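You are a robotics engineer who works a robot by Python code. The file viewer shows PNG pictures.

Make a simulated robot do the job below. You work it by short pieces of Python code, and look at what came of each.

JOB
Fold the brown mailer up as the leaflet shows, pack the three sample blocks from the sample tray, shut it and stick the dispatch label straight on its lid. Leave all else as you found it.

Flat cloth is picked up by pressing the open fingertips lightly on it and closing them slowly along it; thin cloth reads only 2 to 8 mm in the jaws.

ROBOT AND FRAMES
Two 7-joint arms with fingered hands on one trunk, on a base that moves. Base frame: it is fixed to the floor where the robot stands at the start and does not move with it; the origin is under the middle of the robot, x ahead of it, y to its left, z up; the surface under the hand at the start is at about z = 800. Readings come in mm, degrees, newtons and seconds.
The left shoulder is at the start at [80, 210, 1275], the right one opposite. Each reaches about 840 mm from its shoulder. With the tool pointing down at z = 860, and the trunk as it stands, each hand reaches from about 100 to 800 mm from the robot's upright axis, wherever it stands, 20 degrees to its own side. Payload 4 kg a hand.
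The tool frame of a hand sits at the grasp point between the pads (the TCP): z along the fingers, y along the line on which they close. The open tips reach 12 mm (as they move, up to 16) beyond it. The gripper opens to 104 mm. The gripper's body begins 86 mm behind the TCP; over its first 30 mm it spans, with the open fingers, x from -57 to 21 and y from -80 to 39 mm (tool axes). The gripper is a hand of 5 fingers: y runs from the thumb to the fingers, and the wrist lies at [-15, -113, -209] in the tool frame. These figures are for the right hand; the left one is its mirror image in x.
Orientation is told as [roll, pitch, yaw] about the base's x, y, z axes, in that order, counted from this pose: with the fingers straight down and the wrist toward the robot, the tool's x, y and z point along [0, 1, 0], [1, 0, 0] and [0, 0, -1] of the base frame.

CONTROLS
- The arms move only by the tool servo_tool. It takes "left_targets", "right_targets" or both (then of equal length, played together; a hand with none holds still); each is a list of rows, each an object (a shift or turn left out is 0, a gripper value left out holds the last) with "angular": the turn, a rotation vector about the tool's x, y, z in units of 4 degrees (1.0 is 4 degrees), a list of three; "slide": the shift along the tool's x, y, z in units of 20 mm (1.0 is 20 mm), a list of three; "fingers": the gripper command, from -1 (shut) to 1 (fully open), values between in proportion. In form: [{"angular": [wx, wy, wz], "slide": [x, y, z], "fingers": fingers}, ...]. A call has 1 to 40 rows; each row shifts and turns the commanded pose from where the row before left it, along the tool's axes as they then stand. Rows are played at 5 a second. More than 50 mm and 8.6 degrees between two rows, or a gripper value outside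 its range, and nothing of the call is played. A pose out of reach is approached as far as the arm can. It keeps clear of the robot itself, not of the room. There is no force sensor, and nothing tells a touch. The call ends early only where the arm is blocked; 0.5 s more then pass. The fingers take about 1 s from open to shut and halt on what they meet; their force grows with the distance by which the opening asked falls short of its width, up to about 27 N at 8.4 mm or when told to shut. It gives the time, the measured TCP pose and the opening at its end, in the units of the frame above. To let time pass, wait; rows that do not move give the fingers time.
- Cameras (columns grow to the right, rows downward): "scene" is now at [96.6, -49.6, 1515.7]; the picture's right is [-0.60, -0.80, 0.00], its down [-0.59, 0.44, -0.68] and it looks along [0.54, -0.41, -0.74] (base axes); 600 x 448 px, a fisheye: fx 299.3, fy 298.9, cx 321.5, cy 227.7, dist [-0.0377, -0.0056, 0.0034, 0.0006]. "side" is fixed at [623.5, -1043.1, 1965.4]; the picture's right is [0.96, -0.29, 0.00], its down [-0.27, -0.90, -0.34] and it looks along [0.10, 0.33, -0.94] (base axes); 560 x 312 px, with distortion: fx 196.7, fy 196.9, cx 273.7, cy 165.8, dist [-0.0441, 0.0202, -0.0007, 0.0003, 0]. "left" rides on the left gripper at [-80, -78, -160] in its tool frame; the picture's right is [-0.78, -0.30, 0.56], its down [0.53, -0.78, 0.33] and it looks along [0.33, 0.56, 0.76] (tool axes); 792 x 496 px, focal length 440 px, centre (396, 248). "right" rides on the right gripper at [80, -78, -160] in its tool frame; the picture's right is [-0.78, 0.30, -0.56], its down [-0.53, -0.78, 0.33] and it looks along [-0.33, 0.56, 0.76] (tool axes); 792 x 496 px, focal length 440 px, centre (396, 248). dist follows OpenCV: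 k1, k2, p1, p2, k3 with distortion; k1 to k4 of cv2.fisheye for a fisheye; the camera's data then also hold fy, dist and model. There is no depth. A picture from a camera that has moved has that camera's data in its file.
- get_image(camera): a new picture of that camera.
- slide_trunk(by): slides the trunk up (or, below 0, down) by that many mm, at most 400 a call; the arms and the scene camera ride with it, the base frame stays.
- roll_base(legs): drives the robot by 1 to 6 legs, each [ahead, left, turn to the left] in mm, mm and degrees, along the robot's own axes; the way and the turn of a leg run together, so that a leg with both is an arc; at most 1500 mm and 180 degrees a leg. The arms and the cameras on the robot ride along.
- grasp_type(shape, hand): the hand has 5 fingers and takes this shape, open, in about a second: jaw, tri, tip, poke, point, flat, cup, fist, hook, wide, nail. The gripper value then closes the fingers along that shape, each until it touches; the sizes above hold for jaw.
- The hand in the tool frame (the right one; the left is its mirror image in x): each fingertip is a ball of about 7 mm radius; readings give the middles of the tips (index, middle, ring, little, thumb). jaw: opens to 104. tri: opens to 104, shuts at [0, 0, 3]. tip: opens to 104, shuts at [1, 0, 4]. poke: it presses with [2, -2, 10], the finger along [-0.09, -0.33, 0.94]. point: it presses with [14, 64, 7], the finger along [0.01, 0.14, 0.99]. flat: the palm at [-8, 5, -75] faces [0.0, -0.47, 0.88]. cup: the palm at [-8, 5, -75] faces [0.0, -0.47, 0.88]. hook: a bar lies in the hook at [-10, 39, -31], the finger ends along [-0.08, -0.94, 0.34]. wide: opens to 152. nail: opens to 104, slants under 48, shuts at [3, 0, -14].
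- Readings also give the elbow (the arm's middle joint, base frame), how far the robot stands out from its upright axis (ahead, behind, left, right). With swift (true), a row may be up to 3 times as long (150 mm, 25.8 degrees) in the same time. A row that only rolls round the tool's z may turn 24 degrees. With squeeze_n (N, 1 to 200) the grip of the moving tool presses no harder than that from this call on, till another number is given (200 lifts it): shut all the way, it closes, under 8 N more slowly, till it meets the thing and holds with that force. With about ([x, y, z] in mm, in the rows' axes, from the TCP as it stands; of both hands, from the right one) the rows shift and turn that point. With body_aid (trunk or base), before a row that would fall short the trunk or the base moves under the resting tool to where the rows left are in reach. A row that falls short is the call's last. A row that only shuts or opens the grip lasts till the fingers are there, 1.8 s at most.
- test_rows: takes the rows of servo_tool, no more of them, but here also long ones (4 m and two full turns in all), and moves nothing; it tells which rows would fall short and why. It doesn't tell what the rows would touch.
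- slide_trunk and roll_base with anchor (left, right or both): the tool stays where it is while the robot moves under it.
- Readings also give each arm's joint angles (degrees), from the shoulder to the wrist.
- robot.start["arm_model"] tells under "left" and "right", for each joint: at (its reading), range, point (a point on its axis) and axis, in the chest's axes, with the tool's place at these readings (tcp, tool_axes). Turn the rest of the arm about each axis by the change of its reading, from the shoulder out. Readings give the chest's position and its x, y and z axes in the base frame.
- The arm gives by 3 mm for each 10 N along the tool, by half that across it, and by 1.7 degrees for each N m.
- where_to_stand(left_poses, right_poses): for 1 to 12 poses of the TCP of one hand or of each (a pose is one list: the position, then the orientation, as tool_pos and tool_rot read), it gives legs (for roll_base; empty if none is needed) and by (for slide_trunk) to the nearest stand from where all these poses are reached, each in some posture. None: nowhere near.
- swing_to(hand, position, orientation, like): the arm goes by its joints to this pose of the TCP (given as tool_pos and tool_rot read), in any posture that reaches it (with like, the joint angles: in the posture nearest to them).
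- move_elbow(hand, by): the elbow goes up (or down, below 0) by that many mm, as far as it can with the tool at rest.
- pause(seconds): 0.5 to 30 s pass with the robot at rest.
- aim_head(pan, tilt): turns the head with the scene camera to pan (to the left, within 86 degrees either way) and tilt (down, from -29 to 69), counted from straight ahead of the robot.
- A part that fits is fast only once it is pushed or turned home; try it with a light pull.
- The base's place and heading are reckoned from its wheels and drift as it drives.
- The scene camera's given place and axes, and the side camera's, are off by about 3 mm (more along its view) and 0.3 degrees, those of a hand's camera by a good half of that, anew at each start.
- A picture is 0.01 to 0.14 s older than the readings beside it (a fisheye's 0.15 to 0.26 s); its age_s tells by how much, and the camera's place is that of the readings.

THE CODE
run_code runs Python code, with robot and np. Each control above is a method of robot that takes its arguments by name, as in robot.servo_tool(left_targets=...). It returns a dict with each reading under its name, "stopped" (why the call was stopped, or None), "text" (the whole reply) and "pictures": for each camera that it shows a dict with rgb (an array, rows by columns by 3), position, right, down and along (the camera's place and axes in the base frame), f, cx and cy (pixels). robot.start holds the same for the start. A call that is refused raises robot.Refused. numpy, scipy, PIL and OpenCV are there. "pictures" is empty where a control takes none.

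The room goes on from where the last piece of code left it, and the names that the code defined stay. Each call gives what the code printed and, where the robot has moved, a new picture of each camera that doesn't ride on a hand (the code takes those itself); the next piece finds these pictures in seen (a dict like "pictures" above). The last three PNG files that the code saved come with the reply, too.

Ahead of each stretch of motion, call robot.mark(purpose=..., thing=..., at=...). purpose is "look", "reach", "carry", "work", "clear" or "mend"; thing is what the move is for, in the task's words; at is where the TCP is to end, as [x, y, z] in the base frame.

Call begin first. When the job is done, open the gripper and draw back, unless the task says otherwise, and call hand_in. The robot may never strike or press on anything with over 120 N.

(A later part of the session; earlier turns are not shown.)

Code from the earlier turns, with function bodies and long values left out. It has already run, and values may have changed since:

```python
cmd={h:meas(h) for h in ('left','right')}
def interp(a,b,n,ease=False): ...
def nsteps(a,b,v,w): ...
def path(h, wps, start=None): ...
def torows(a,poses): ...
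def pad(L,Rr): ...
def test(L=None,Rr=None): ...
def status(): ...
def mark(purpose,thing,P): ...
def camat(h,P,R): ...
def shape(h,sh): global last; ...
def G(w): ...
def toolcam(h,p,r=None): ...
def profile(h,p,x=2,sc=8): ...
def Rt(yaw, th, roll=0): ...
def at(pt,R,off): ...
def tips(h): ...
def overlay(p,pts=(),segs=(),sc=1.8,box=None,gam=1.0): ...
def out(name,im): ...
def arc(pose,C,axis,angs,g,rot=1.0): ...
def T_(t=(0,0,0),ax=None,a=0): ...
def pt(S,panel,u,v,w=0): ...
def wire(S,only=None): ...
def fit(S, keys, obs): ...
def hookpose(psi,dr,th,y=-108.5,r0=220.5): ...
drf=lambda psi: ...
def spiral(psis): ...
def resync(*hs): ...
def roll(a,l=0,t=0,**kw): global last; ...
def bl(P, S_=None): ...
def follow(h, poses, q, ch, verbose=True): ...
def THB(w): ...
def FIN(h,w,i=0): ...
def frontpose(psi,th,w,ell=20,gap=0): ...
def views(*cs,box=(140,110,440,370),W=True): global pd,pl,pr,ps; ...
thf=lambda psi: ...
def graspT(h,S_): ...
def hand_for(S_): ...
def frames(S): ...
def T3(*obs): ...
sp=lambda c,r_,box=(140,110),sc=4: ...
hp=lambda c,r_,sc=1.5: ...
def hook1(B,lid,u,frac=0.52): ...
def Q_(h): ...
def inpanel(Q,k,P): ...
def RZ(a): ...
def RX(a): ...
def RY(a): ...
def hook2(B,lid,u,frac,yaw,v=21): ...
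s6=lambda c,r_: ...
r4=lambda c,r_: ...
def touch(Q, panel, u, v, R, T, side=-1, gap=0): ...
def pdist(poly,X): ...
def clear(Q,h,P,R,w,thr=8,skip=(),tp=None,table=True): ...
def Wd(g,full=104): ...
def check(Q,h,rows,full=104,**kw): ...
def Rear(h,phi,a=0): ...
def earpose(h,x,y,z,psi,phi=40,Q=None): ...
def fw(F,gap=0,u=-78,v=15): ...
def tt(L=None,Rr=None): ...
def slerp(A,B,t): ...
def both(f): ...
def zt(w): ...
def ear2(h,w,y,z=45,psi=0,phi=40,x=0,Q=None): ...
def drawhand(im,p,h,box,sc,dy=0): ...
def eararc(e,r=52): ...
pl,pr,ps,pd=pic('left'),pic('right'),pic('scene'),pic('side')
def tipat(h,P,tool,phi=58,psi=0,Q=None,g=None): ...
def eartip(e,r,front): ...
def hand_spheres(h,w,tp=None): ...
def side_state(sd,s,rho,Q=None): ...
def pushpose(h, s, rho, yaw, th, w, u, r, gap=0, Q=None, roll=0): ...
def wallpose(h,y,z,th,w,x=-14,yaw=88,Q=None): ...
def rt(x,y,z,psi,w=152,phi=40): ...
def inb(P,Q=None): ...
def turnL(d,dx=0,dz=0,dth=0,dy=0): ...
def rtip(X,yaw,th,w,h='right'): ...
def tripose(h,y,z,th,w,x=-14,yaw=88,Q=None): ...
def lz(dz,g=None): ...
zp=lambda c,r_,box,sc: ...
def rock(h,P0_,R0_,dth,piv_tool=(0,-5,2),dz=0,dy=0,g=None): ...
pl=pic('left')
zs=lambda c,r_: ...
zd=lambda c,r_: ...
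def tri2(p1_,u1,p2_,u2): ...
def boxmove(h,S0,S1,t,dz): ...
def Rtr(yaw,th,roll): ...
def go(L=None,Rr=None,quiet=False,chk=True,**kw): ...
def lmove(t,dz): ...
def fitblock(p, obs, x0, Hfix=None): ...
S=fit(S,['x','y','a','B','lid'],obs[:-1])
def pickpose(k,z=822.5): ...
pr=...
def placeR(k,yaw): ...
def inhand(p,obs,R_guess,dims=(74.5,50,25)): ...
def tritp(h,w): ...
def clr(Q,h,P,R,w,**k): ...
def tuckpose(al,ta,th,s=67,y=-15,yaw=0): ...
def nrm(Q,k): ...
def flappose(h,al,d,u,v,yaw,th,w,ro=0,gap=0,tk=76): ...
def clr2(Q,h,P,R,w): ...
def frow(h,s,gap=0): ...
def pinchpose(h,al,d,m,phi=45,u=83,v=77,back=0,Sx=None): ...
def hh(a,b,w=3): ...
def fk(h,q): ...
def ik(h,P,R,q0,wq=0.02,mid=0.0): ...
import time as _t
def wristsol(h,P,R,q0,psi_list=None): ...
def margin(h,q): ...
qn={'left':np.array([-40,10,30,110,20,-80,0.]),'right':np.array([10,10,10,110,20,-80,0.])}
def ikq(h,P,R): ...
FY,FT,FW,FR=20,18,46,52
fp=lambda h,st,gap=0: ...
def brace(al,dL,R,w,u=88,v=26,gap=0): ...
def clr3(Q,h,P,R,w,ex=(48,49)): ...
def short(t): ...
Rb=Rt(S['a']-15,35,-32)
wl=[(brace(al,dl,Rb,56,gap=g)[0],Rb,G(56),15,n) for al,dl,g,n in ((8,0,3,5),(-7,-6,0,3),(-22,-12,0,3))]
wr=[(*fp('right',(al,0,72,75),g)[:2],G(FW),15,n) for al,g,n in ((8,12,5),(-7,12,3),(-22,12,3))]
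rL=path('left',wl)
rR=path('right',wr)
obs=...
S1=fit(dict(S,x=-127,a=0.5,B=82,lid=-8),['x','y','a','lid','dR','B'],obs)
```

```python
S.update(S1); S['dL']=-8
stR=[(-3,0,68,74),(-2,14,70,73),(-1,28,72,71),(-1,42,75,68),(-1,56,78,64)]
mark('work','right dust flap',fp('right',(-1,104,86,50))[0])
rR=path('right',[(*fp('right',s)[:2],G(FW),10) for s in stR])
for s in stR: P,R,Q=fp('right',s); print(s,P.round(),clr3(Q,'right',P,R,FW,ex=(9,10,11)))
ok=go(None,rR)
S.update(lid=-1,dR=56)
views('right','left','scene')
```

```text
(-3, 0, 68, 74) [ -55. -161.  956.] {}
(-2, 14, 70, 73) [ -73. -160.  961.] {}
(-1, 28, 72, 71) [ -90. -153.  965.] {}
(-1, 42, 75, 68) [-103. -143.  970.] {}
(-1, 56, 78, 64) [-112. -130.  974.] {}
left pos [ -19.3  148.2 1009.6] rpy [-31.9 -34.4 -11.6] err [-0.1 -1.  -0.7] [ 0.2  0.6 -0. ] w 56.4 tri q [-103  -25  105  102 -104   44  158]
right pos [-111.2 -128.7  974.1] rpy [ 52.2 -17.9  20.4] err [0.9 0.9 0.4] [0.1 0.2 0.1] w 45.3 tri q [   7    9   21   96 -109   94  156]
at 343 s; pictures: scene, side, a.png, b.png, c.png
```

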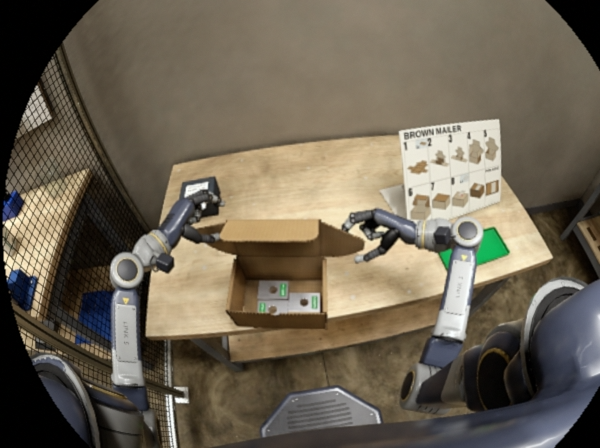

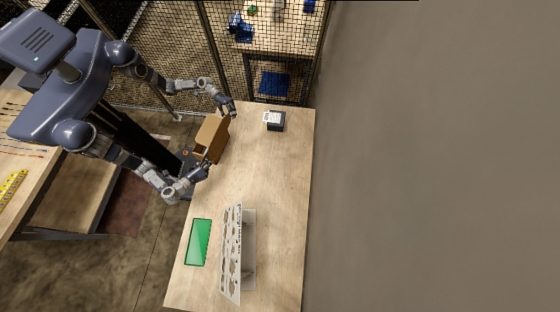

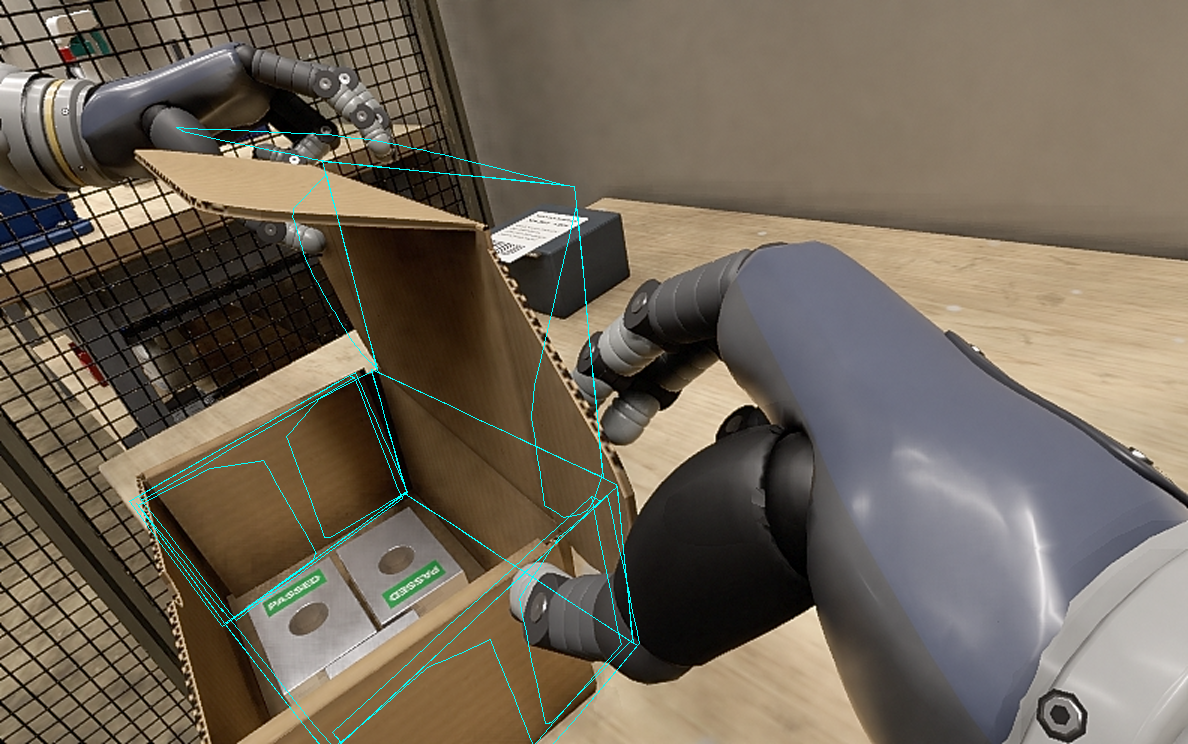

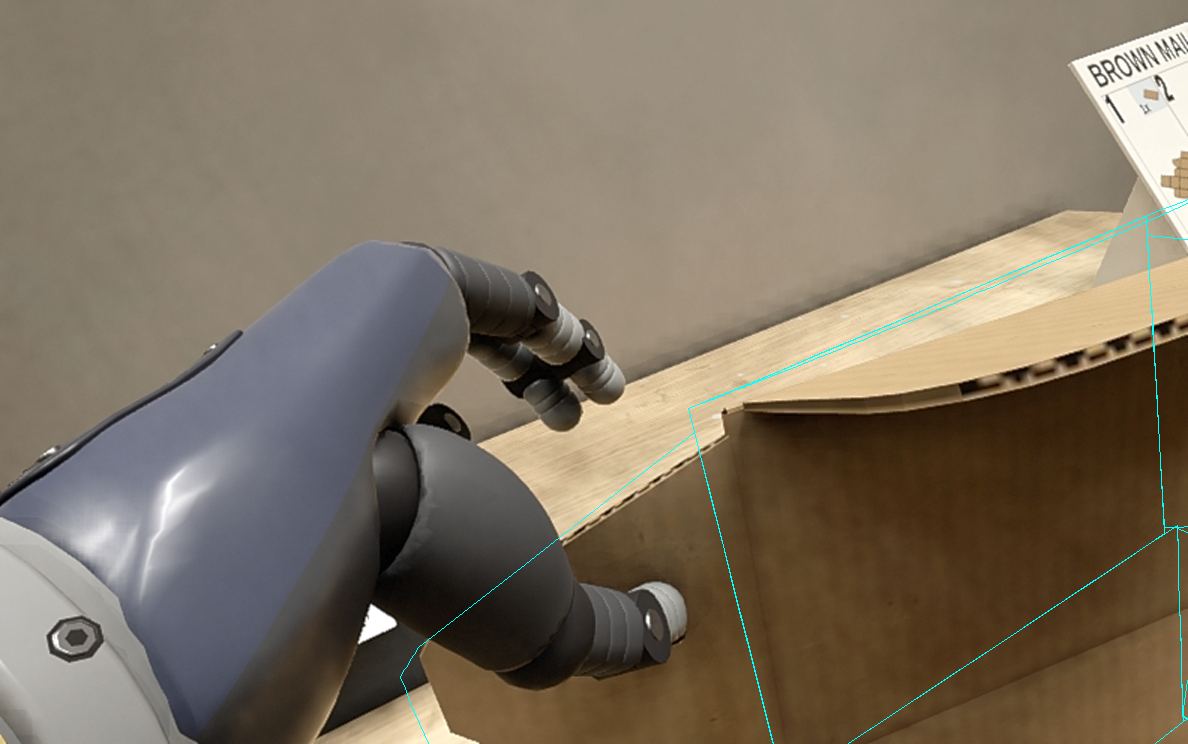

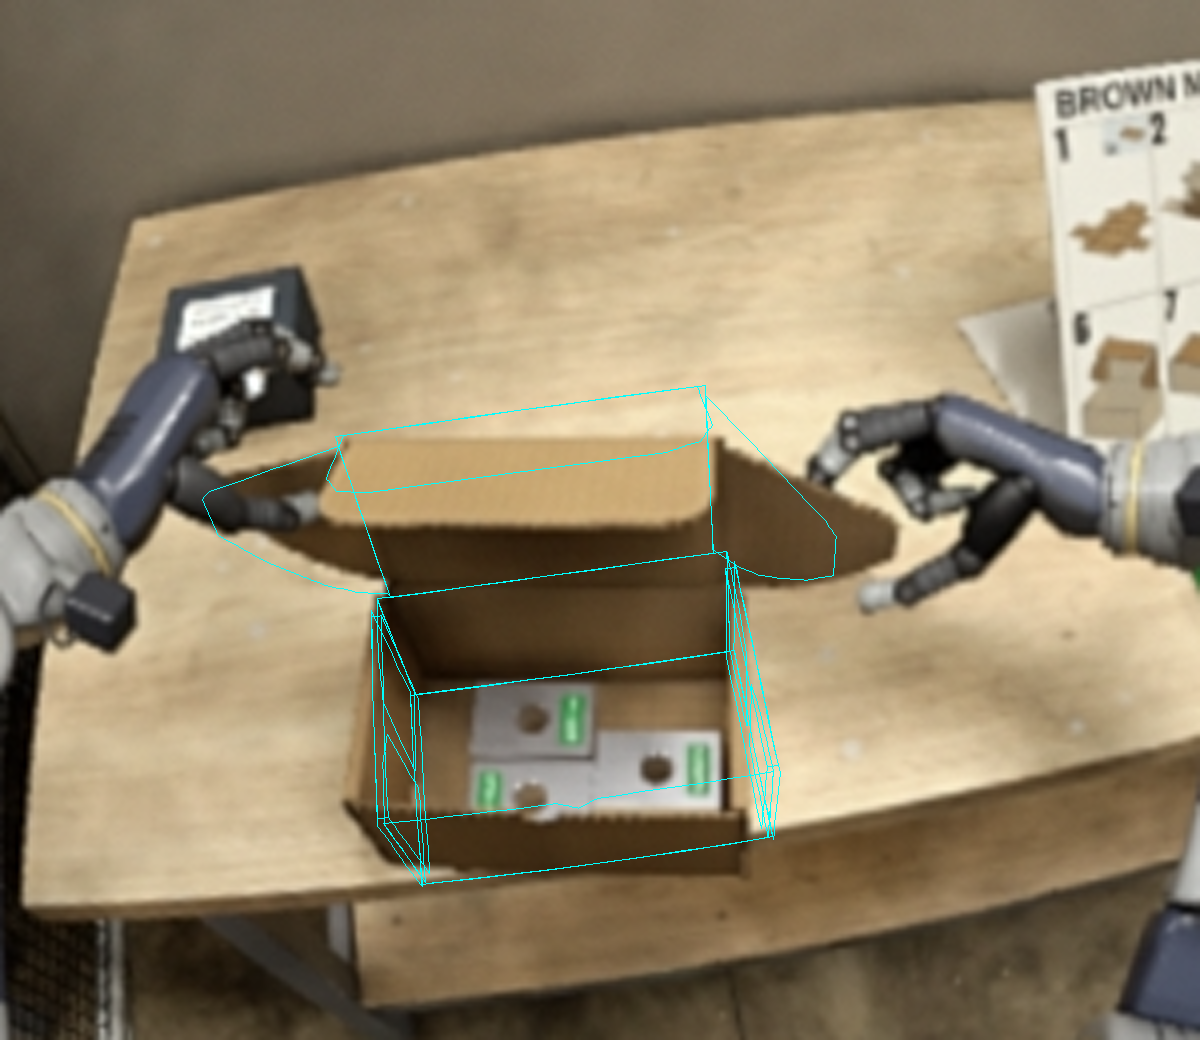

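```python
obs=[(pr,'base',(66.5,100.5),hp(407,492)),(pr,'lid',(130.5,-96.7),hp(486,229)),(pr,'dR',(88,-93),hp(633,497)),
(pr,'sR',(68.3,0),hp(596,690)),(pr,'F',(-102.5,105),hp(140,478)),(pr,'F',(-92,0),hp(178,612)),(pl,'lid',(130.5,96.7),hp(724,412)),(pl,'dL',(88,93),hp(422,660))]
for k,uv,px in (('F',(0,105),(395,860)),('F',(0,-105),(742,873)),('F',(-102.5,105),(347,803)),('F',(-102.5,-105),(745,815)),('lid',(130.5,-96.7),(720,440)),('dR',(88,-93),(893,535))):
    obs.append((ps,k,uv,(140+px[0]/4,110+(px[1]+10)/4)))
S1=fit(dict(S,a=-8,B=86,lid=0,dR=25),['x','y','a','lid','dR','dL','B'],obs)
out('a.png',overlay(pr,segs=wire(S1),sc=1.5,gam=0.6)); out('b.png',overlay(pl,segs=wire(S1),sc=1.5,gam=0.6)); out('c.png',overlay(ps,segs=wire(S1),sc=4,box=(140,110,440,370)))
for h in('left','right'): print(h,[inpanel(S1,'dL' if h=='left' else 'dR',t).round() for t in tips(h)])
print([pt(S1,'F',0,y).round() for y in(105,-105)])
```

```text
{'x': -141.9, 'y': 37.5, 'a': -9.6, 'lid': 12.1, 'dR': 15.6, 'dL': -0.7, 'B': 79.7} res [ 6.3  2.3  1.6  1.5 -1.1 -1.7  1.   1.  -1.9  2.5 -0.9 -3.6  1.6  1.3
 -1.1 -0.  -0.8  1.3 -1.4  1.2 -0.4  0.3 -1.8  0.9  0.6 -0.3  1.3 -1.6]
left [array([[126.,  23., -49.]]), array([[118.,  38., -55.]]), array([[130.,  84.,   3.]]), array([[129.,  98.,   3.]]), array([[84., 32.,  9.]])]
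right [array([[ 83., -41.,  -6.]]), array([[ 72., -45., -17.]]), array([[  83., -116.,  -28.]]), array([[  78., -125.,  -36.]]), array([[ 62., -84.,  29.]])]
[array([-190.,  152.,  802.]), array([-225.,  -55.,  802.])]
at 343 s; pictures: a.png, b.png, c.png
```

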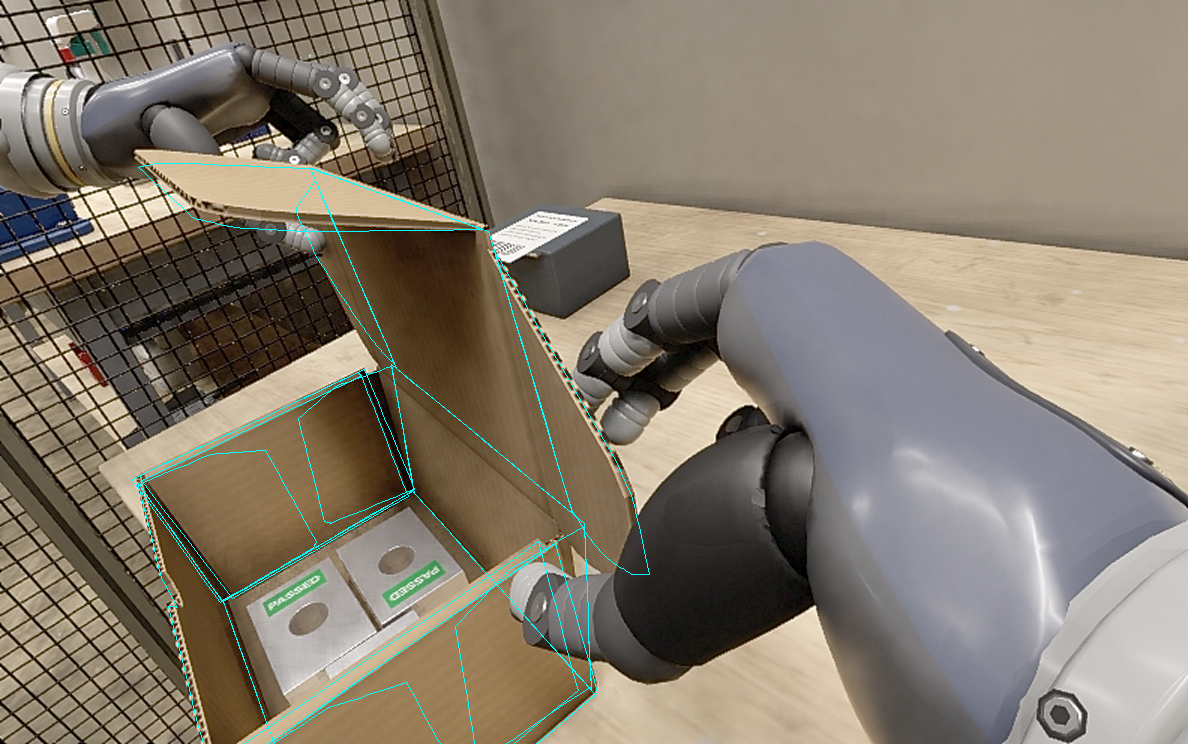

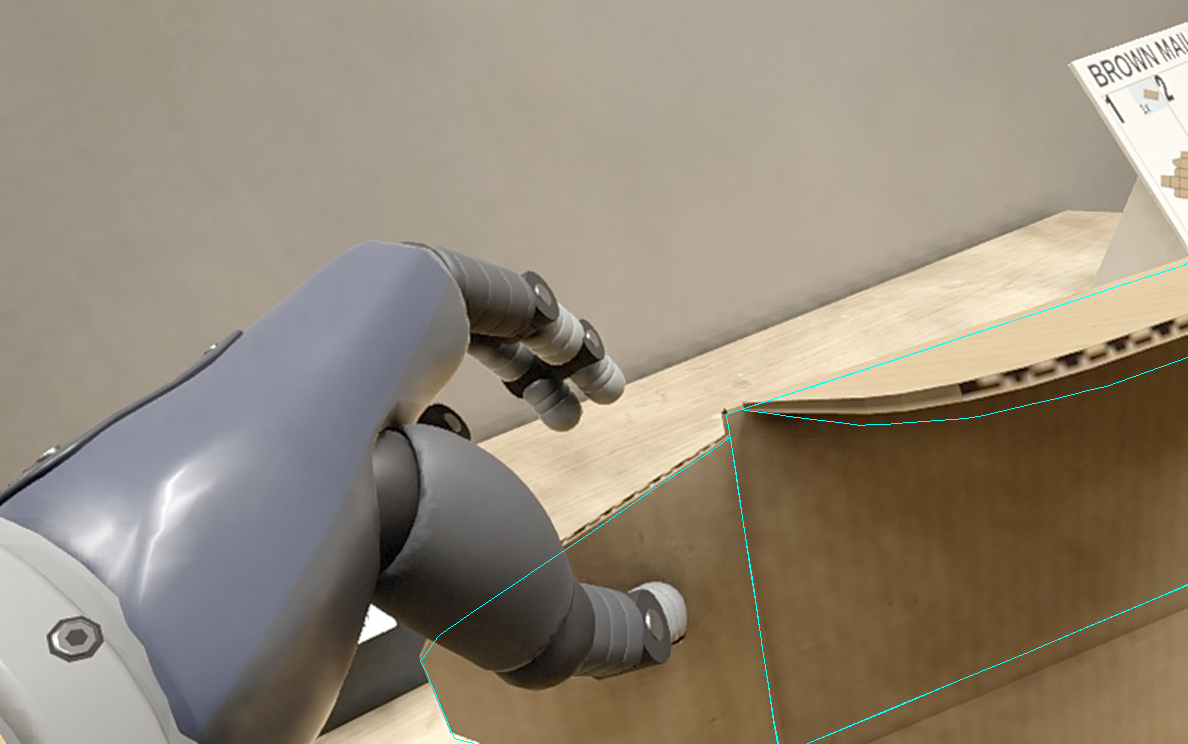

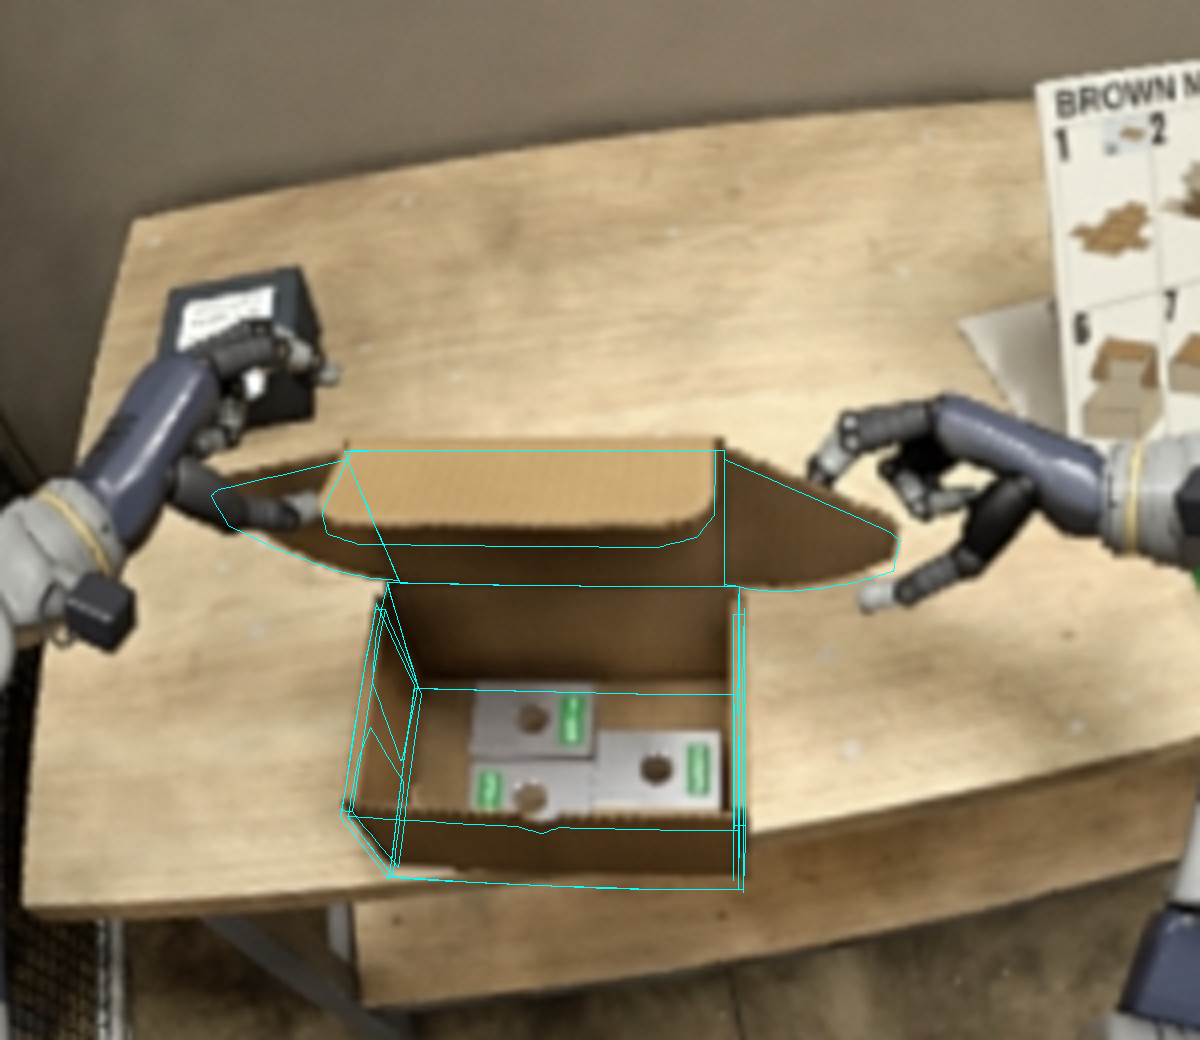

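```python
S.update(x=-141.5,y=37.3,a=-9.6,B=86,lid=5,dL=0,dR=3,tuck=66)
ST=dict(S,x=-70,y=28,a=0)
keyF=[(3,1,-8),(-3,10,-8),(-6,22,-5),(-6,40,4),(-5,60,13),(-2,80,22),(2,97,28),(12,97,28),(22,96,28),(34,95,28)]
for h in('left','right'):
    q=qn[h]; print(h,'natural branch')
    for k in keyF:
        P,R,_=pinchpose(h,*k,phi=45,Sx=ST); q,e=ik(h,P,R,q); print('  ',k,P.round(),q.round(),round(e,1),fk(h,q)[2][3].round())
for h,sg,Pw in(('left',1,(-90,250,1040)),('right',-1,(-170,-180,960))):
    qa,e=ik(h,np.array(Pw,float),cmd[h][1],Q_(h),wq=0.05)
    P,R,_=pinchpose(h,*keyF[0],back=70,Sx=ST); qb,e2=ik(h,P,R,qn[h]); print(h,qa.round(),qb.round(),e,e2)
    for t in np.linspace(0,1,9): p,r,pts=fk(h,qa+(qb-qa)*t); print('   ',p.round(),pts[5].round(),pts[3].round())
```

```text
left natural branch
   (3, 1, -8) [  3. 204. 990.] [-11.  28.  45.  93.  34. -88.  -7.] 0.0 [-344.  173.  984.]
   (-3, 10, -8) [ -0. 203. 991.] [-16.  27.  44.  99.  25. -87.   6.] 0.0 [-354.  166.  980.]
   (-6, 22, -5) [-11. 198. 994.] [-21.  25.  43. 106.  15. -87.  20.] 0.0 [-369.  159.  976.]
   (-6, 40, 4) [-32. 186. 997.] [-29.  22.  42. 113.   3. -89.  39.] 0.0 [-390.  153.  970.]
   (-5, 60, 13) [-51. 165. 999.] [-39.  18.  40. 118. -10. -91.  61.] 0.0 [-414.  151.  965.]
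   (-2, 80, 22) [-65. 140. 997.] [-49.  14.  36. 120. -22. -91.  87.] 0.0 [-439.  160.  959.]
   (2, 97, 28) [-72. 117. 992.] [-57.  11.  32. 118. -35. -92. 112.] 0.0 [-455.  171.  957.]
   (12, 97, 28) [-86. 117. 978.] [-61.  -4.  27. 120. -38. -80. 130.] 0.0 [-496.  241.  956.]
   (22, 96, 28) [-98. 118. 961.] [-63. -16.  21. 118. -49. -69. 150.] 0.0 [-522.  299.  971.]
   (34, 95, 28) [-107.  119.  939.] [-34. -22.  -4. 109. -75. -51. 172.] 0.1 [-578.  286.  984.]
right natural branch
   (3, 1, -8) [   3. -148.  990.] [  5.  19.  12.  98.  40. -76.   9.] 0.0 [-385. -211.  965.]
   (-3, 10, -8) [  -0. -147.  991.] [  2.  19.  11. 102.  29. -77.  23.] 0.0 [-389. -207.  964.]
   (-6, 22, -5) [ -11. -142.  994.] [ -3.  17.   9. 108.  16. -80.  39.] 0.0 [-395. -202.  963.]
   (-6, 40, 4) [ -32. -130.  997.] [ -9.  16.   6. 114.   3. -86.  58.] 0.0 [-402. -196.  961.]
   (-5, 60, 13) [ -51. -109.  999.] [-16.  16.   3. 117. -11. -93.  79.] 0.0 [-408. -190.  960.]
   (-2, 80, 22) [-65. -84. 997.] [-25.  14.  -2. 117. -24. -97. 102.] 0.0 [-416. -186.  959.]
   (2, 97, 28) [-72. -61. 992.] [-32.  14.  -6. 113. -35. -99. 124.] 0.0 [-419. -181.  959.]
   (12, 97, 28) [-86. -61. 978.] [-34.   2.  -9. 115. -44. -86. 136.] 0.0 [-470. -215.  954.]
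   (22, 96, 28) [-98. -62. 961.] [-37.  -8. -10. 113. -56. -73. 150.] 0.0 [-512. -248.  960.]
   (34, 95, 28) [-107.  -63.  939.] [-27. -16. -19. 104. -78. -60. 172.] 0.1 [-551. -260.  971.]
left [-81. -25. 108. 107. -90.  65. 149.] [  -1.   38.   43.   92.   32. -100.   -7.] 0.04287860692992523 0.011642622797156636
    [ -90.  250. 1040.] [-252.  409. 1114.] [-509.  329.  980.]
    [ -49.  289. 1090.] [-260.  399. 1074.] [-517.  286.  967.]
    [ -28.  372. 1108.] [-259.  382. 1046.] [-511.  244.  958.]
    [ -29.  453. 1071.] [-247.  365. 1031.] [-491.  207.  954.]
    [-31. 484. 998.] [-227.  352. 1031.] [-460.  178.  955.]
    [-17. 452. 936.] [-201.  348. 1046.] [-421.  162.  962.]
    [ 10. 380. 925.] [-174.  355. 1075.] [-378.  159.  972.]
    [ 23. 304. 969.] [-152.  372. 1116.] [-335.  171.  988.]
    [   3.  254. 1039.] [-139.  397. 1166.] [-297.  196. 1009.]
right [  15.    4.   27.   98. -106.  106.  150.] [ 10.  28.  16.  98.  42. -88.   8.] 0.021691921782986585 0.0057640508073154
    [-170. -180.  960.] [-244. -393. 1036.] [-460. -201.  954.]
    [ -75. -205. 1058.] [-228. -389. 1050.] [-445. -205.  955.]
    [ -23. -273. 1160.] [-212. -383. 1065.] [-431. -209.  956.]
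    [  -2. -366. 1217.] [-197. -378. 1080.] [-416. -212.  958.]
    [  15. -446. 1207.] [-183. -371. 1096.] [-401. -215.  961.]
    [  42. -469. 1147.] [-170. -364. 1113.] [-387. -218.  965.]
    [  67. -416. 1079.] [-158. -357. 1130.] [-372. -221.  969.]
    [  61. -309. 1040.] [-148. -349. 1148.] [-358. -223.  974.]
    [   3. -198. 1039.] [-139. -341. 1166.] [-344. -225.  980.]
at 343 s; pictures: none, as the robot has not moved
```

```python
def pushpose(h,Q,R,yb,zb=62,gap=0,w=0):
    sp_,nm=hand_spheres(h,w,tritp(h,w)); X=sp_[:,:3]@R.T; n=RZ(Q['a'])@[1,0,0]
    i=np.argmax(X@n+sp_[:,3]); c=pt(Q,'base',-68-gap-sp_[i,3],yb,zb); return c-X[i],nm[i]
def chain(h,th=55,yw=0,upto=None):
    sg=1 if h=='left' else -1; Rr_=lambda y,t,r: Rt(-sg*y,t,-sg*r)
    Rpu=Rr_(yw,th,0); Pa,n=pushpose(h,S,Rpu,sg*68,gap=15); Pb,_=pushpose(h,ST,Rpu,sg*68)
    if h=='right': w=[((-100,-150,997),cmd[h][1],G(46),15),((-112,-185,1030),Rr_(18,25,45),G(46),25),((-190,-130,1030),Rr_(10,50,18),G(30),30),((-245,-45,960),Rr_(0,70,0),G(10),30)]
    else: w=[((-38,160,1020),cmd[h][1],G(56),12),((-65,200,1050),Rr_(15,38,30),G(56),25),((-165,200,1040),Rr_(10,52,18),G(30),30),((-230,125,960),Rr_(0,70,0),G(10),30)]
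    w+=[(Pa,Rpu,-1,25),(Pb,Rpu,-1,15)]
    Pp,Rp_,_=pinchpose(h,*keyF[0],back=25,Sx=ST)
    w+=[(Pb+[-25,sg*15,60],Rr_(0,35,0),G(20),30),((-110,28+sg*170,1010),Rr_(-5,20,15),G(40),35),(Pp+[-15,sg*10,25],Rp_,G(44),35),(Pp,Rp_,G(44),25)]
    w+=[(*pinchpose(h,*k,Sx=ST)[:2],-1,30) for k in keyF[:-1]]
    return w[:upto]
for h in('left','right'):
    for up_ in (6,10,None):
        r=path(h,chain(h,upto=up_)); print(h,up_,len(r),(tt(r,None) if h=='left' else tt(None,r))[:230])
```

```text
left 6 25 every row is in reach
left 10 39 left hand would fall short: row 31, 32, 33, 34, 35, 36, 37 (row 31: joint 2, 5 at its end (1 is at the shoulder); short by 8.0 mm and 1.0 degrees; another posture of the arm reaches the last pose; with body_aid the robot looks for
left None 56 left hand would fall short: row 5, 6, 7, 8, 9, 10, 11, 12, 13, 14, 15, 16, 22, 23, 24, 25, 26, 27, 28 (row 5: joint 3, 6 at its end (1 is at the shoulder); short by 9.0 mm and 2.0 degrees; another posture of the arm reaches the la
right 6 29 every row is in reach
right 10 43 right hand would fall short: row 19, 20, 21, 22 (row 19: joint 5 at its end (1 is at the shoulder); short by 53.0 mm and 12.0 degrees; another posture of the arm reaches the last pose; with body_aid the robot looks for a place fro
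right None 60 right hand would fall short: row 18, 19, 20, 21, 22, 23, 24, 25, 26 (row 18: joint 5 at its end (1 is at the shoulder); short by 43.0 mm and 6.0 degrees; another posture of the arm reaches the last pose; with body_aid the robot lo
at 343 s; pictures: scene, side
```

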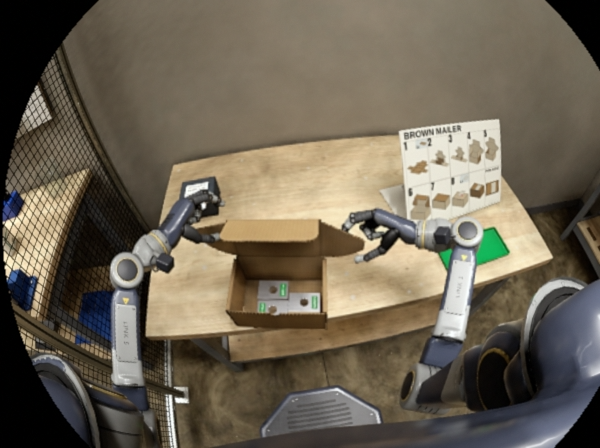

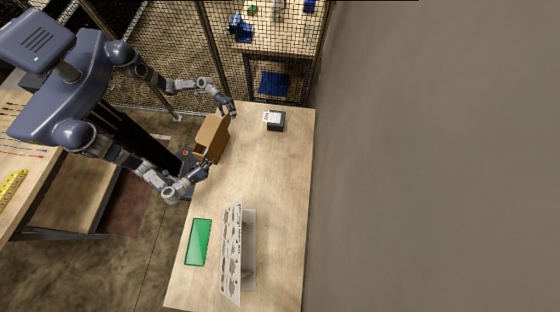

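```python
def simq(h,rows,q0=None,pr_=True,step=2):
    q=Q_(h) if q0 is None else q0; o=[]
    for i,(P,R,g) in enumerate(rows):
        q,e=ik(h,P,R,q,wq=0.03); o.append(q)
        if pr_ and i%step==0: print('  ',i,P.round(),q.round(),round(e,1),fk(h,q)[2][3].round())
    return o
for h in('left','right'):
    print(h); simq(h,path(h,chain(h,upto=10)))
```

```text
left
   0 [ -29.  155. 1015.] [ -98.  -28.  100.  104. -102.   43.  158.] 0.0 [-471.  348.  986.]
   2 [ -47.  173. 1030.] [-92. -28.  99. 107. -98.  47. 155.] 0.0 [-486.  349.  987.]
   4 [ -65.  200. 1050.] [-87. -30. 102. 108. -91.  53. 151.] 0.0 [-497.  354.  991.]
   6 [-115.  200. 1045.] [-50. -29.  68. 120. -88.  44. 137.] 0.0 [-583.  316.  996.]
   8 [-165.  200. 1040.] [-20. -40.  39. 127. -71.  35. 107.] 0.0 [-665.  268. 1033.]
   10 [-191.  170. 1008.] [ 12. -48.   6. 124. -55.  38.  63.] 0.0 [-699.  158. 1068.]
   12 [-217.  140.  976.] [ 33. -57.  -9. 112. -43.  54.  30.] 0.0 [-690.   71. 1106.]
   14 [-229.  126.  940.] [ 35. -57. -13. 103. -35.  59.  15.] 0.0 [-686.   64. 1107.]
   16 [-228.  127.  900.] [ 33. -55. -13.  99. -35.  54.  15.] 0.0 [-684.   72. 1097.]
   18 [-227.  128.  860.] [ 34. -52. -12.  96. -36.  49.  15.] 0.0 [-678.   75. 1086.]
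   20 [-202.  120.  860.] [ 36. -49. -17.  95. -37.  46.  14.] 0.0 [-666.   73. 1074.]
   22 [-177.  112.  860.] [ 39. -47. -21.  94. -37.  43.  14.] 0.0 [-652.   71. 1061.]
   24 [-153.  104.  860.] [ 42. -44. -26.  92. -38.  39.  12.] 0.0 [-637.   69. 1049.]
   26 [-170.  114.  900.] [ 29. -48. -26. 113. -41.  10.  20.] 0.0 [-680.  105. 1068.]
   28 [-161.  139.  942.] [  7. -37. -18. 129. -21. -25.  15.] 0.0 [-664.  192. 1026.]
   30 [-127.  178.  987.] [  4. -17.  -1. 134.  11. -56.   1.] 0.0 [-574.  203.  972.]
   32 [ -90.  205. 1014.] [ 11.   4.   6. 126.  27. -78.  -0.] 0.0 [-468.  209.  953.]
   34 [ -51.  218. 1023.] [ 15.  17.  10. 113.  38. -86.   2.] 0.0 [-404.  226.  961.]
   36 [ -12.  232. 1032.] [ 17.  27.  13.  97.  45. -90.   5.] 0.0 [-354.  243.  978.]
   38 [   3.  222. 1007.] [ 15.  26.  12.  93.  45. -85.   3.] 0.0 [-360.  238.  975.]
right
   0 [-108. -136.  981.] [   8.   11.   22.   96. -110.   96.  156.] 0.0 [-427. -207.  957.]
   2 [-100. -150.  997.] [  10.   15.   22.   95. -110.   99.  158.] 0.0 [-407. -211.  960.]
   4 [-112. -185. 1030.] [  14.   14.   25.  103. -108.  100.  156.] 0.0 [-413. -212.  959.]
   6 [-138. -167. 1030.] [  12.   -3.   24.  118. -105.   84.  148.] 0.0 [-498. -194.  956.]
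   8 [-164. -148. 1030.] [  14.  -23.   16.  128. -101.   64.  133.] 0.0 [-595. -172.  986.]
   10 [-190. -130. 1030.] [ 21. -43.   3. 133. -90.  47. 103.] 0.0 [-672. -131. 1049.]
   12 [-212.  -96. 1002.] [ 34. -61. -12. 124. -67.  47.  54.] 0.0 [-693.  -60. 1125.]
   14 [-234.  -62.  974.] [ 33. -64. -21. 108. -37.  55.  11.] 0.0 [-705.  -67. 1139.]
   16 [-246.  -37.  940.] [ 27. -59. -29.  96. -18.  59. -12.] 0.0 [-707.  -97. 1113.]
   18 [-248.  -22.  900.] [ 26. -55. -32.  91. -11.  55. -18.] 0.0 [-702. -107. 1098.]
   20 [-249.   -6.  860.] [ 29. -54. -33.  86. -10.  52. -20.] 0.0 [-693.  -96. 1092.]
   22 [-225.  -17.  860.] [ 30. -51. -34.  87. -10.  48. -19.] 0.0 [-683.  -97. 1079.]
   24 [-201.  -27.  860.] [ 31. -48. -34.  88.  -9.  44. -18.] 0.0 [-673.  -99. 1066.]
   26 [-177.  -38.  860.] [ 32. -44. -35.  88.  -9.  41. -16.] 0.0 [-660. -101. 1052.]
   28 [-153.  -48.  860.] [ 34. -41. -36.  88.  -9.  37. -15.] 0.0 [-646. -104. 1038.]
   30 [-170.  -58.  900.] [ 34. -52. -37. 109. -11.  12. -18.] 0.0 [-677.  -83. 1080.]
   32 [-161.  -83.  942.] [ 38. -50. -41. 125. -10. -17. -19.] 0.0 [-665.  -72. 1075.]
   34 [-127. -122.  987.] [ 52. -31. -51. 133.  -2. -53. -12.] 0.0 [-580.  -90. 1003.]
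   36 [ -90. -149. 1014.] [ 58.   2. -55. 129.  16. -74.  12.] 0.0 [-480. -217.  954.]
   38 [ -51. -162. 1023.] [ 56.  18. -48. 117.  37. -74.  22.] 0.0 [-433. -284.  966.]
   40 [ -12. -176. 1032.] [ 53.  28. -42. 102.  55. -72.  24.] 0.0 [-397. -319.  984.]
   42 [   3. -166. 1007.] [ 51.  27. -43.  98.  53. -67.  21.] 0.0 [-397. -313.  981.]
at 343 s; pictures: none, as the robot has not moved
```

```python
def chain(h,yw=25,th=55,ye=15,upto=None,t4=62,r4=10):
    sg=1 if h=='left' else -1; Rr_=lambda y,t,r: Rt(-sg*y,t,-sg*r)
    Rpu=Rr_(yw,th,0); Pa,n=pushpose(h,S,Rpu,sg*68,gap=14); Pb,_=pushpose(h,ST,Rpu,sg*68)
    if h=='right': w=[((-100,-150,997),cmd[h][1],G(46),20),((-125,-180,1020),Rr_(20,30,45),G(46),35),((-205,-140,985),Rr_(22,48,27),G(30),45),((-250,-65,920),Rr_(yw,t4,r4),G(10),45)]
    else: w=[((-38,160,1020),cmd[h][1],G(56),15),((-75,205,1045),Rr_(17,40,30),G(56),35),((-175,205,1000),Rr_(22,52,20),G(30),45),((-220,150,920),Rr_(yw,t4,r4),G(10),45)]
    w+=[(Pa,Rpu,-1,40),(Pb,Rpu,-1,25)]
    Pp,Rp_,_=pinchpose(h,*keyF[0],back=25,Sx=ST)
    w+=[(Pb+[-22,sg*30,70],Rr_(ye,30,0),G(20),45),((-100,28+sg*175,1010),Rr_(ye/2-5,15,15),G(40),45),(Pp+[-15,sg*10,25],Rp_,G(44),45),(Pp,Rp_,G(44),35)]
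    return w[:upto]
t0=_t.time()
for h in('left','right'):
  for yw in (15,25,35,45):
    for ye in (0,15,30):
        r=path(h,chain(h,yw=yw,ye=ye)); print(h,yw,ye,len(r),short(tt(r,None) if h=='left' else tt(None,r)))
print(_t.time()-t0)
```

```text
left 15 0 29 every row is in reach
left 15 15 29 every row is in reach
left 15 30 30 every row is in reach
left 25 0 30 every row is in reach
left 25 15 29 every row is in reach
left 25 30 30 every row is in reach
left 35 0 31 every row is in reach
left 35 15 29 every row is in reach
left 35 30 30 every row is in reach
left 45 0 32 every row is in reach
left 45 15 30 every row is in reach
left 45 30 30 every row is in reach
right 15 0 32  would fall short: row 26, 27, 28, 29, 30, 31, 32 (row 26: joint 5 at its end (1 is at the shoulder); short by
right 15 15 32 every row is in reach
right 15 30 33 every row is in reach
right 25 0 32 every row is in reach
right 25 15 31 every row is in reach
right 25 30 32  would fall short: row 32 (row 32: joint 1, 2 at its end (1 is at the shoulder); short by 22.0 mm and 0.0 degr
right 35 0 34 every row is in reach
right 35 15 32  would fall short: row 23, 28, 29, 30, 31 (row 23: the arm would meet the robot's body; short by 19.0 mm and 7
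right 35 30 33 every row is in reach
right 45 0 34 every row is in reach
right 45 15 32  would fall short: row 24, 25, 26, 27 (row 24: the arm would meet the robot's body; short by 37.0 mm and 5.0 d
right 45 30 32 every row is in reach
8.302125930786133
at 343 s; pictures: scene, side
```

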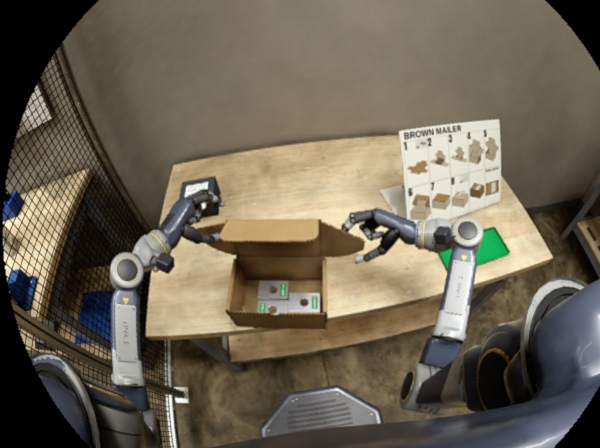

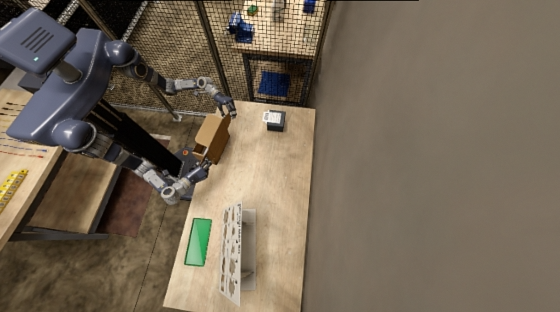

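```python
for h in('left','right'):
  for yw,ye in ((20,5),(25,0),(25,8),(25,15),(30,5),(35,0)):
        r=path(h,chain(h,yw=yw,ye=ye)); r2=r+[(*pinchpose(h,*k,Sx=ST)[:2],-1) for k in (keyF[2],keyF[4],keyF[6],keyF[8],keyF[9])]
        print(h,yw,ye,len(r2),short(tt(r2,None) if h=='left' else tt(None,r2)))
for h in('left','right'):
    r=path(h,chain(h,yw=25,ye=5,upto=5))
    for P,R,g in r: print(h[0],P.round(),clr(S,h,P,R,Wd(g),thr=15))
    r=path(h,chain(h,yw=25,ye=5))[len(path(h,chain(h,yw=25,ye=5,upto=6)))-1:]
    for P,R,g in r: print(h[0],'2',P.round(),clr(dict(ST,lid=5),h,P,R,Wd(g),thr=15))
```

```text
left 20 5 34 every row is in reach
left 25 0 35 every row is in reach
left 25 8 34 would fall short: row 30, 31, 32, 33, 34 (row 30: joint 1 at its end (1 is at the shoulder); short by 11.0 mm 
left 25 15 34 would fall short: row 30, 31, 32, 33, 34 (row 30: joint 1 at its end (1 is at the shoulder); short by 11.0 mm 
left 30 5 35 every row is in reach
left 35 0 36 every row is in reach
right 20 5 36 every row is in reach
right 25 0 37 every row is in reach
right 25 8 36 every row is in reach
right 25 15 36 every row is in reach
right 30 5 38 every row is in reach
right 35 0 39 every row is in reach
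l [ -29.  155. 1015.] {'dL': ('thumb', 1)}
l [ -38.  160. 1020.] {'dL': ('thumb', 11)}
l [ -56.  182. 1032.] {}
l [ -75.  205. 1045.] {}
l [-108.  205. 1030.] {}
l [-142.  205. 1015.] {}
l [-175.  205. 1000.] {}
l [-190.  187.  973.] {}
l [-205.  168.  947.] {}
l [-220.  150.  920.] {}
l [-224.  132.  890.] {'F': ('middle', 12)}
l [-229.  115.  860.] {'F': ('middle', 15)}
l 2 [-156.   92.  860.] {'F': ('middle', 0)}
l 2 [-161.   99.  877.] {'F': ('middle', 3)}
l 2 [-167.  107.  895.] {'F': ('middle', 7)}
l 2 [-172.  114.  912.] {}
l 2 [-178.  122.  930.] {}
l 2 [-158.  142.  950.] {}
l 2 [-139.  162.  970.] {}
l 2 [-119.  183.  990.] {}
l 2 [-100.  203. 1010.] {}
l 2 [ -78.  210. 1016.] {}
l 2 [ -56.  217. 1021.] {}
l 2 [ -34.  225. 1027.] {}
l 2 [ -12.  232. 1032.] {}
l 2 [   3.  222. 1007.] {}
r [-106. -140.  985.] {'dR': ('index', 7)}
r [-100. -150.  997.] {'dR': ('thumb', 13)}
r [-112. -165. 1008.] {}
r [-125. -180. 1020.] {}
r [-145. -170. 1011.] {}
r [-165. -160. 1002.] {}
r [-185. -150.  994.] {}
r [-205. -140.  985.] {}
r [-220. -115.  963.] {}
r [-235.  -90.  942.] {}
r [-250.  -65.  920.] {}
r [-250.  -47.  900.] {'F': ('middle', 6), 'eFR': ('middle', 7), 'sR': ('middle', 6), 'tR': ('middle', 9), 'rR': ('middle', 9)}
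r [-251.  -29.  880.] {'F': ('middle', 10)}
r [-251.  -11.  860.] {'F': ('middle', 14)}
r 2 [-156.  -36.  860.] {'F': ('middle', 0)}
r 2 [-161.  -43.  877.] {'F': ('middle', 3)}
r 2 [-167.  -51.  895.] {'F': ('middle', 7)}
r 2 [-172.  -58.  912.] {}
r 2 [-178.  -66.  930.] {}
r 2 [-158.  -86.  950.] {}
r 2 [-139. -106.  970.] {}
r 2 [-119. -127.  990.] {}
r 2 [-100. -147. 1010.] {}
r 2 [ -78. -154. 1016.] {}
r 2 [ -56. -161. 1021.] {}
r 2 [ -34. -169. 1027.] {}
r 2 [ -12. -176. 1032.] {}
r 2 [   3. -166. 1007.] {}
at 343 s; pictures: scene, side
```

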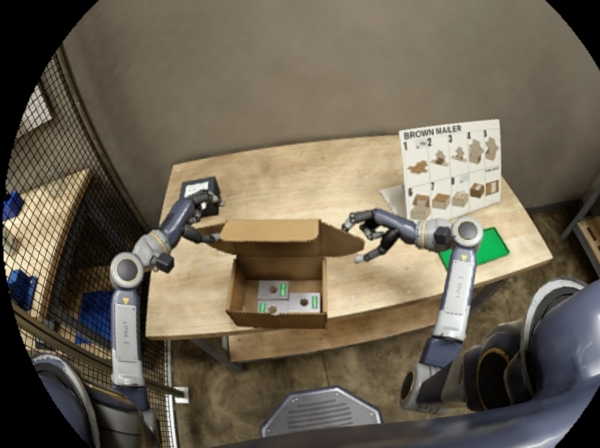

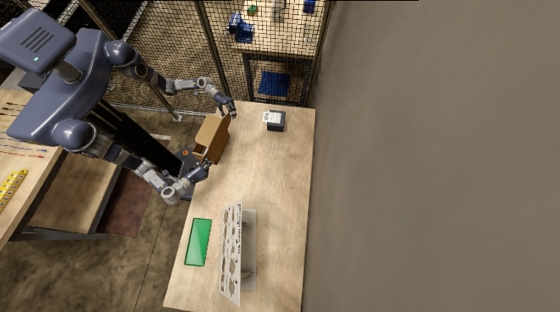

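```python
wL=chain('left',yw=25,ye=0,upto=5); wR=chain('right',yw=25,ye=0,upto=5)
wR[3]=((-264,-68,922),)+wR[3][1:]; wL[3]=((-228,152,920),)+wL[3][1:]
wR[4]=(wR[4][0]+[-4,-6,0],)+wR[4][1:]; wL[4]=(wL[4][0]+[-3,-4,0],)+wL[4][1:]
rL=path('left',wL); rR=path('right',wR); print(len(rL),len(rR),hh(rL[-1],rR[-1]))
mark('mend','mailer, back from the table edge',wR[-1][0])
ok=go(rL,rR)
views('right','left','scene')
```

```text
12 14 92
left pos [-231.9  110.2  859.6] rpy [  0.3 -54.8 -25.7] err [-0.3 -0.6 -0.1] [ 0.2  0.1 -0.5] w 0.2 tri q [ 12 -43   2  97 -52  53  40]
right pos [-254.8  -15.6  859.9] rpy [ -0.  -54.9  25.3] err [0.5 0.9 0.2] [-0.   0.1  0.3] w 0.0 tri q [ 19 -50 -16  95 -46  49  22]
at 348 s; pictures: scene, side, a.png, b.png, c.png
```

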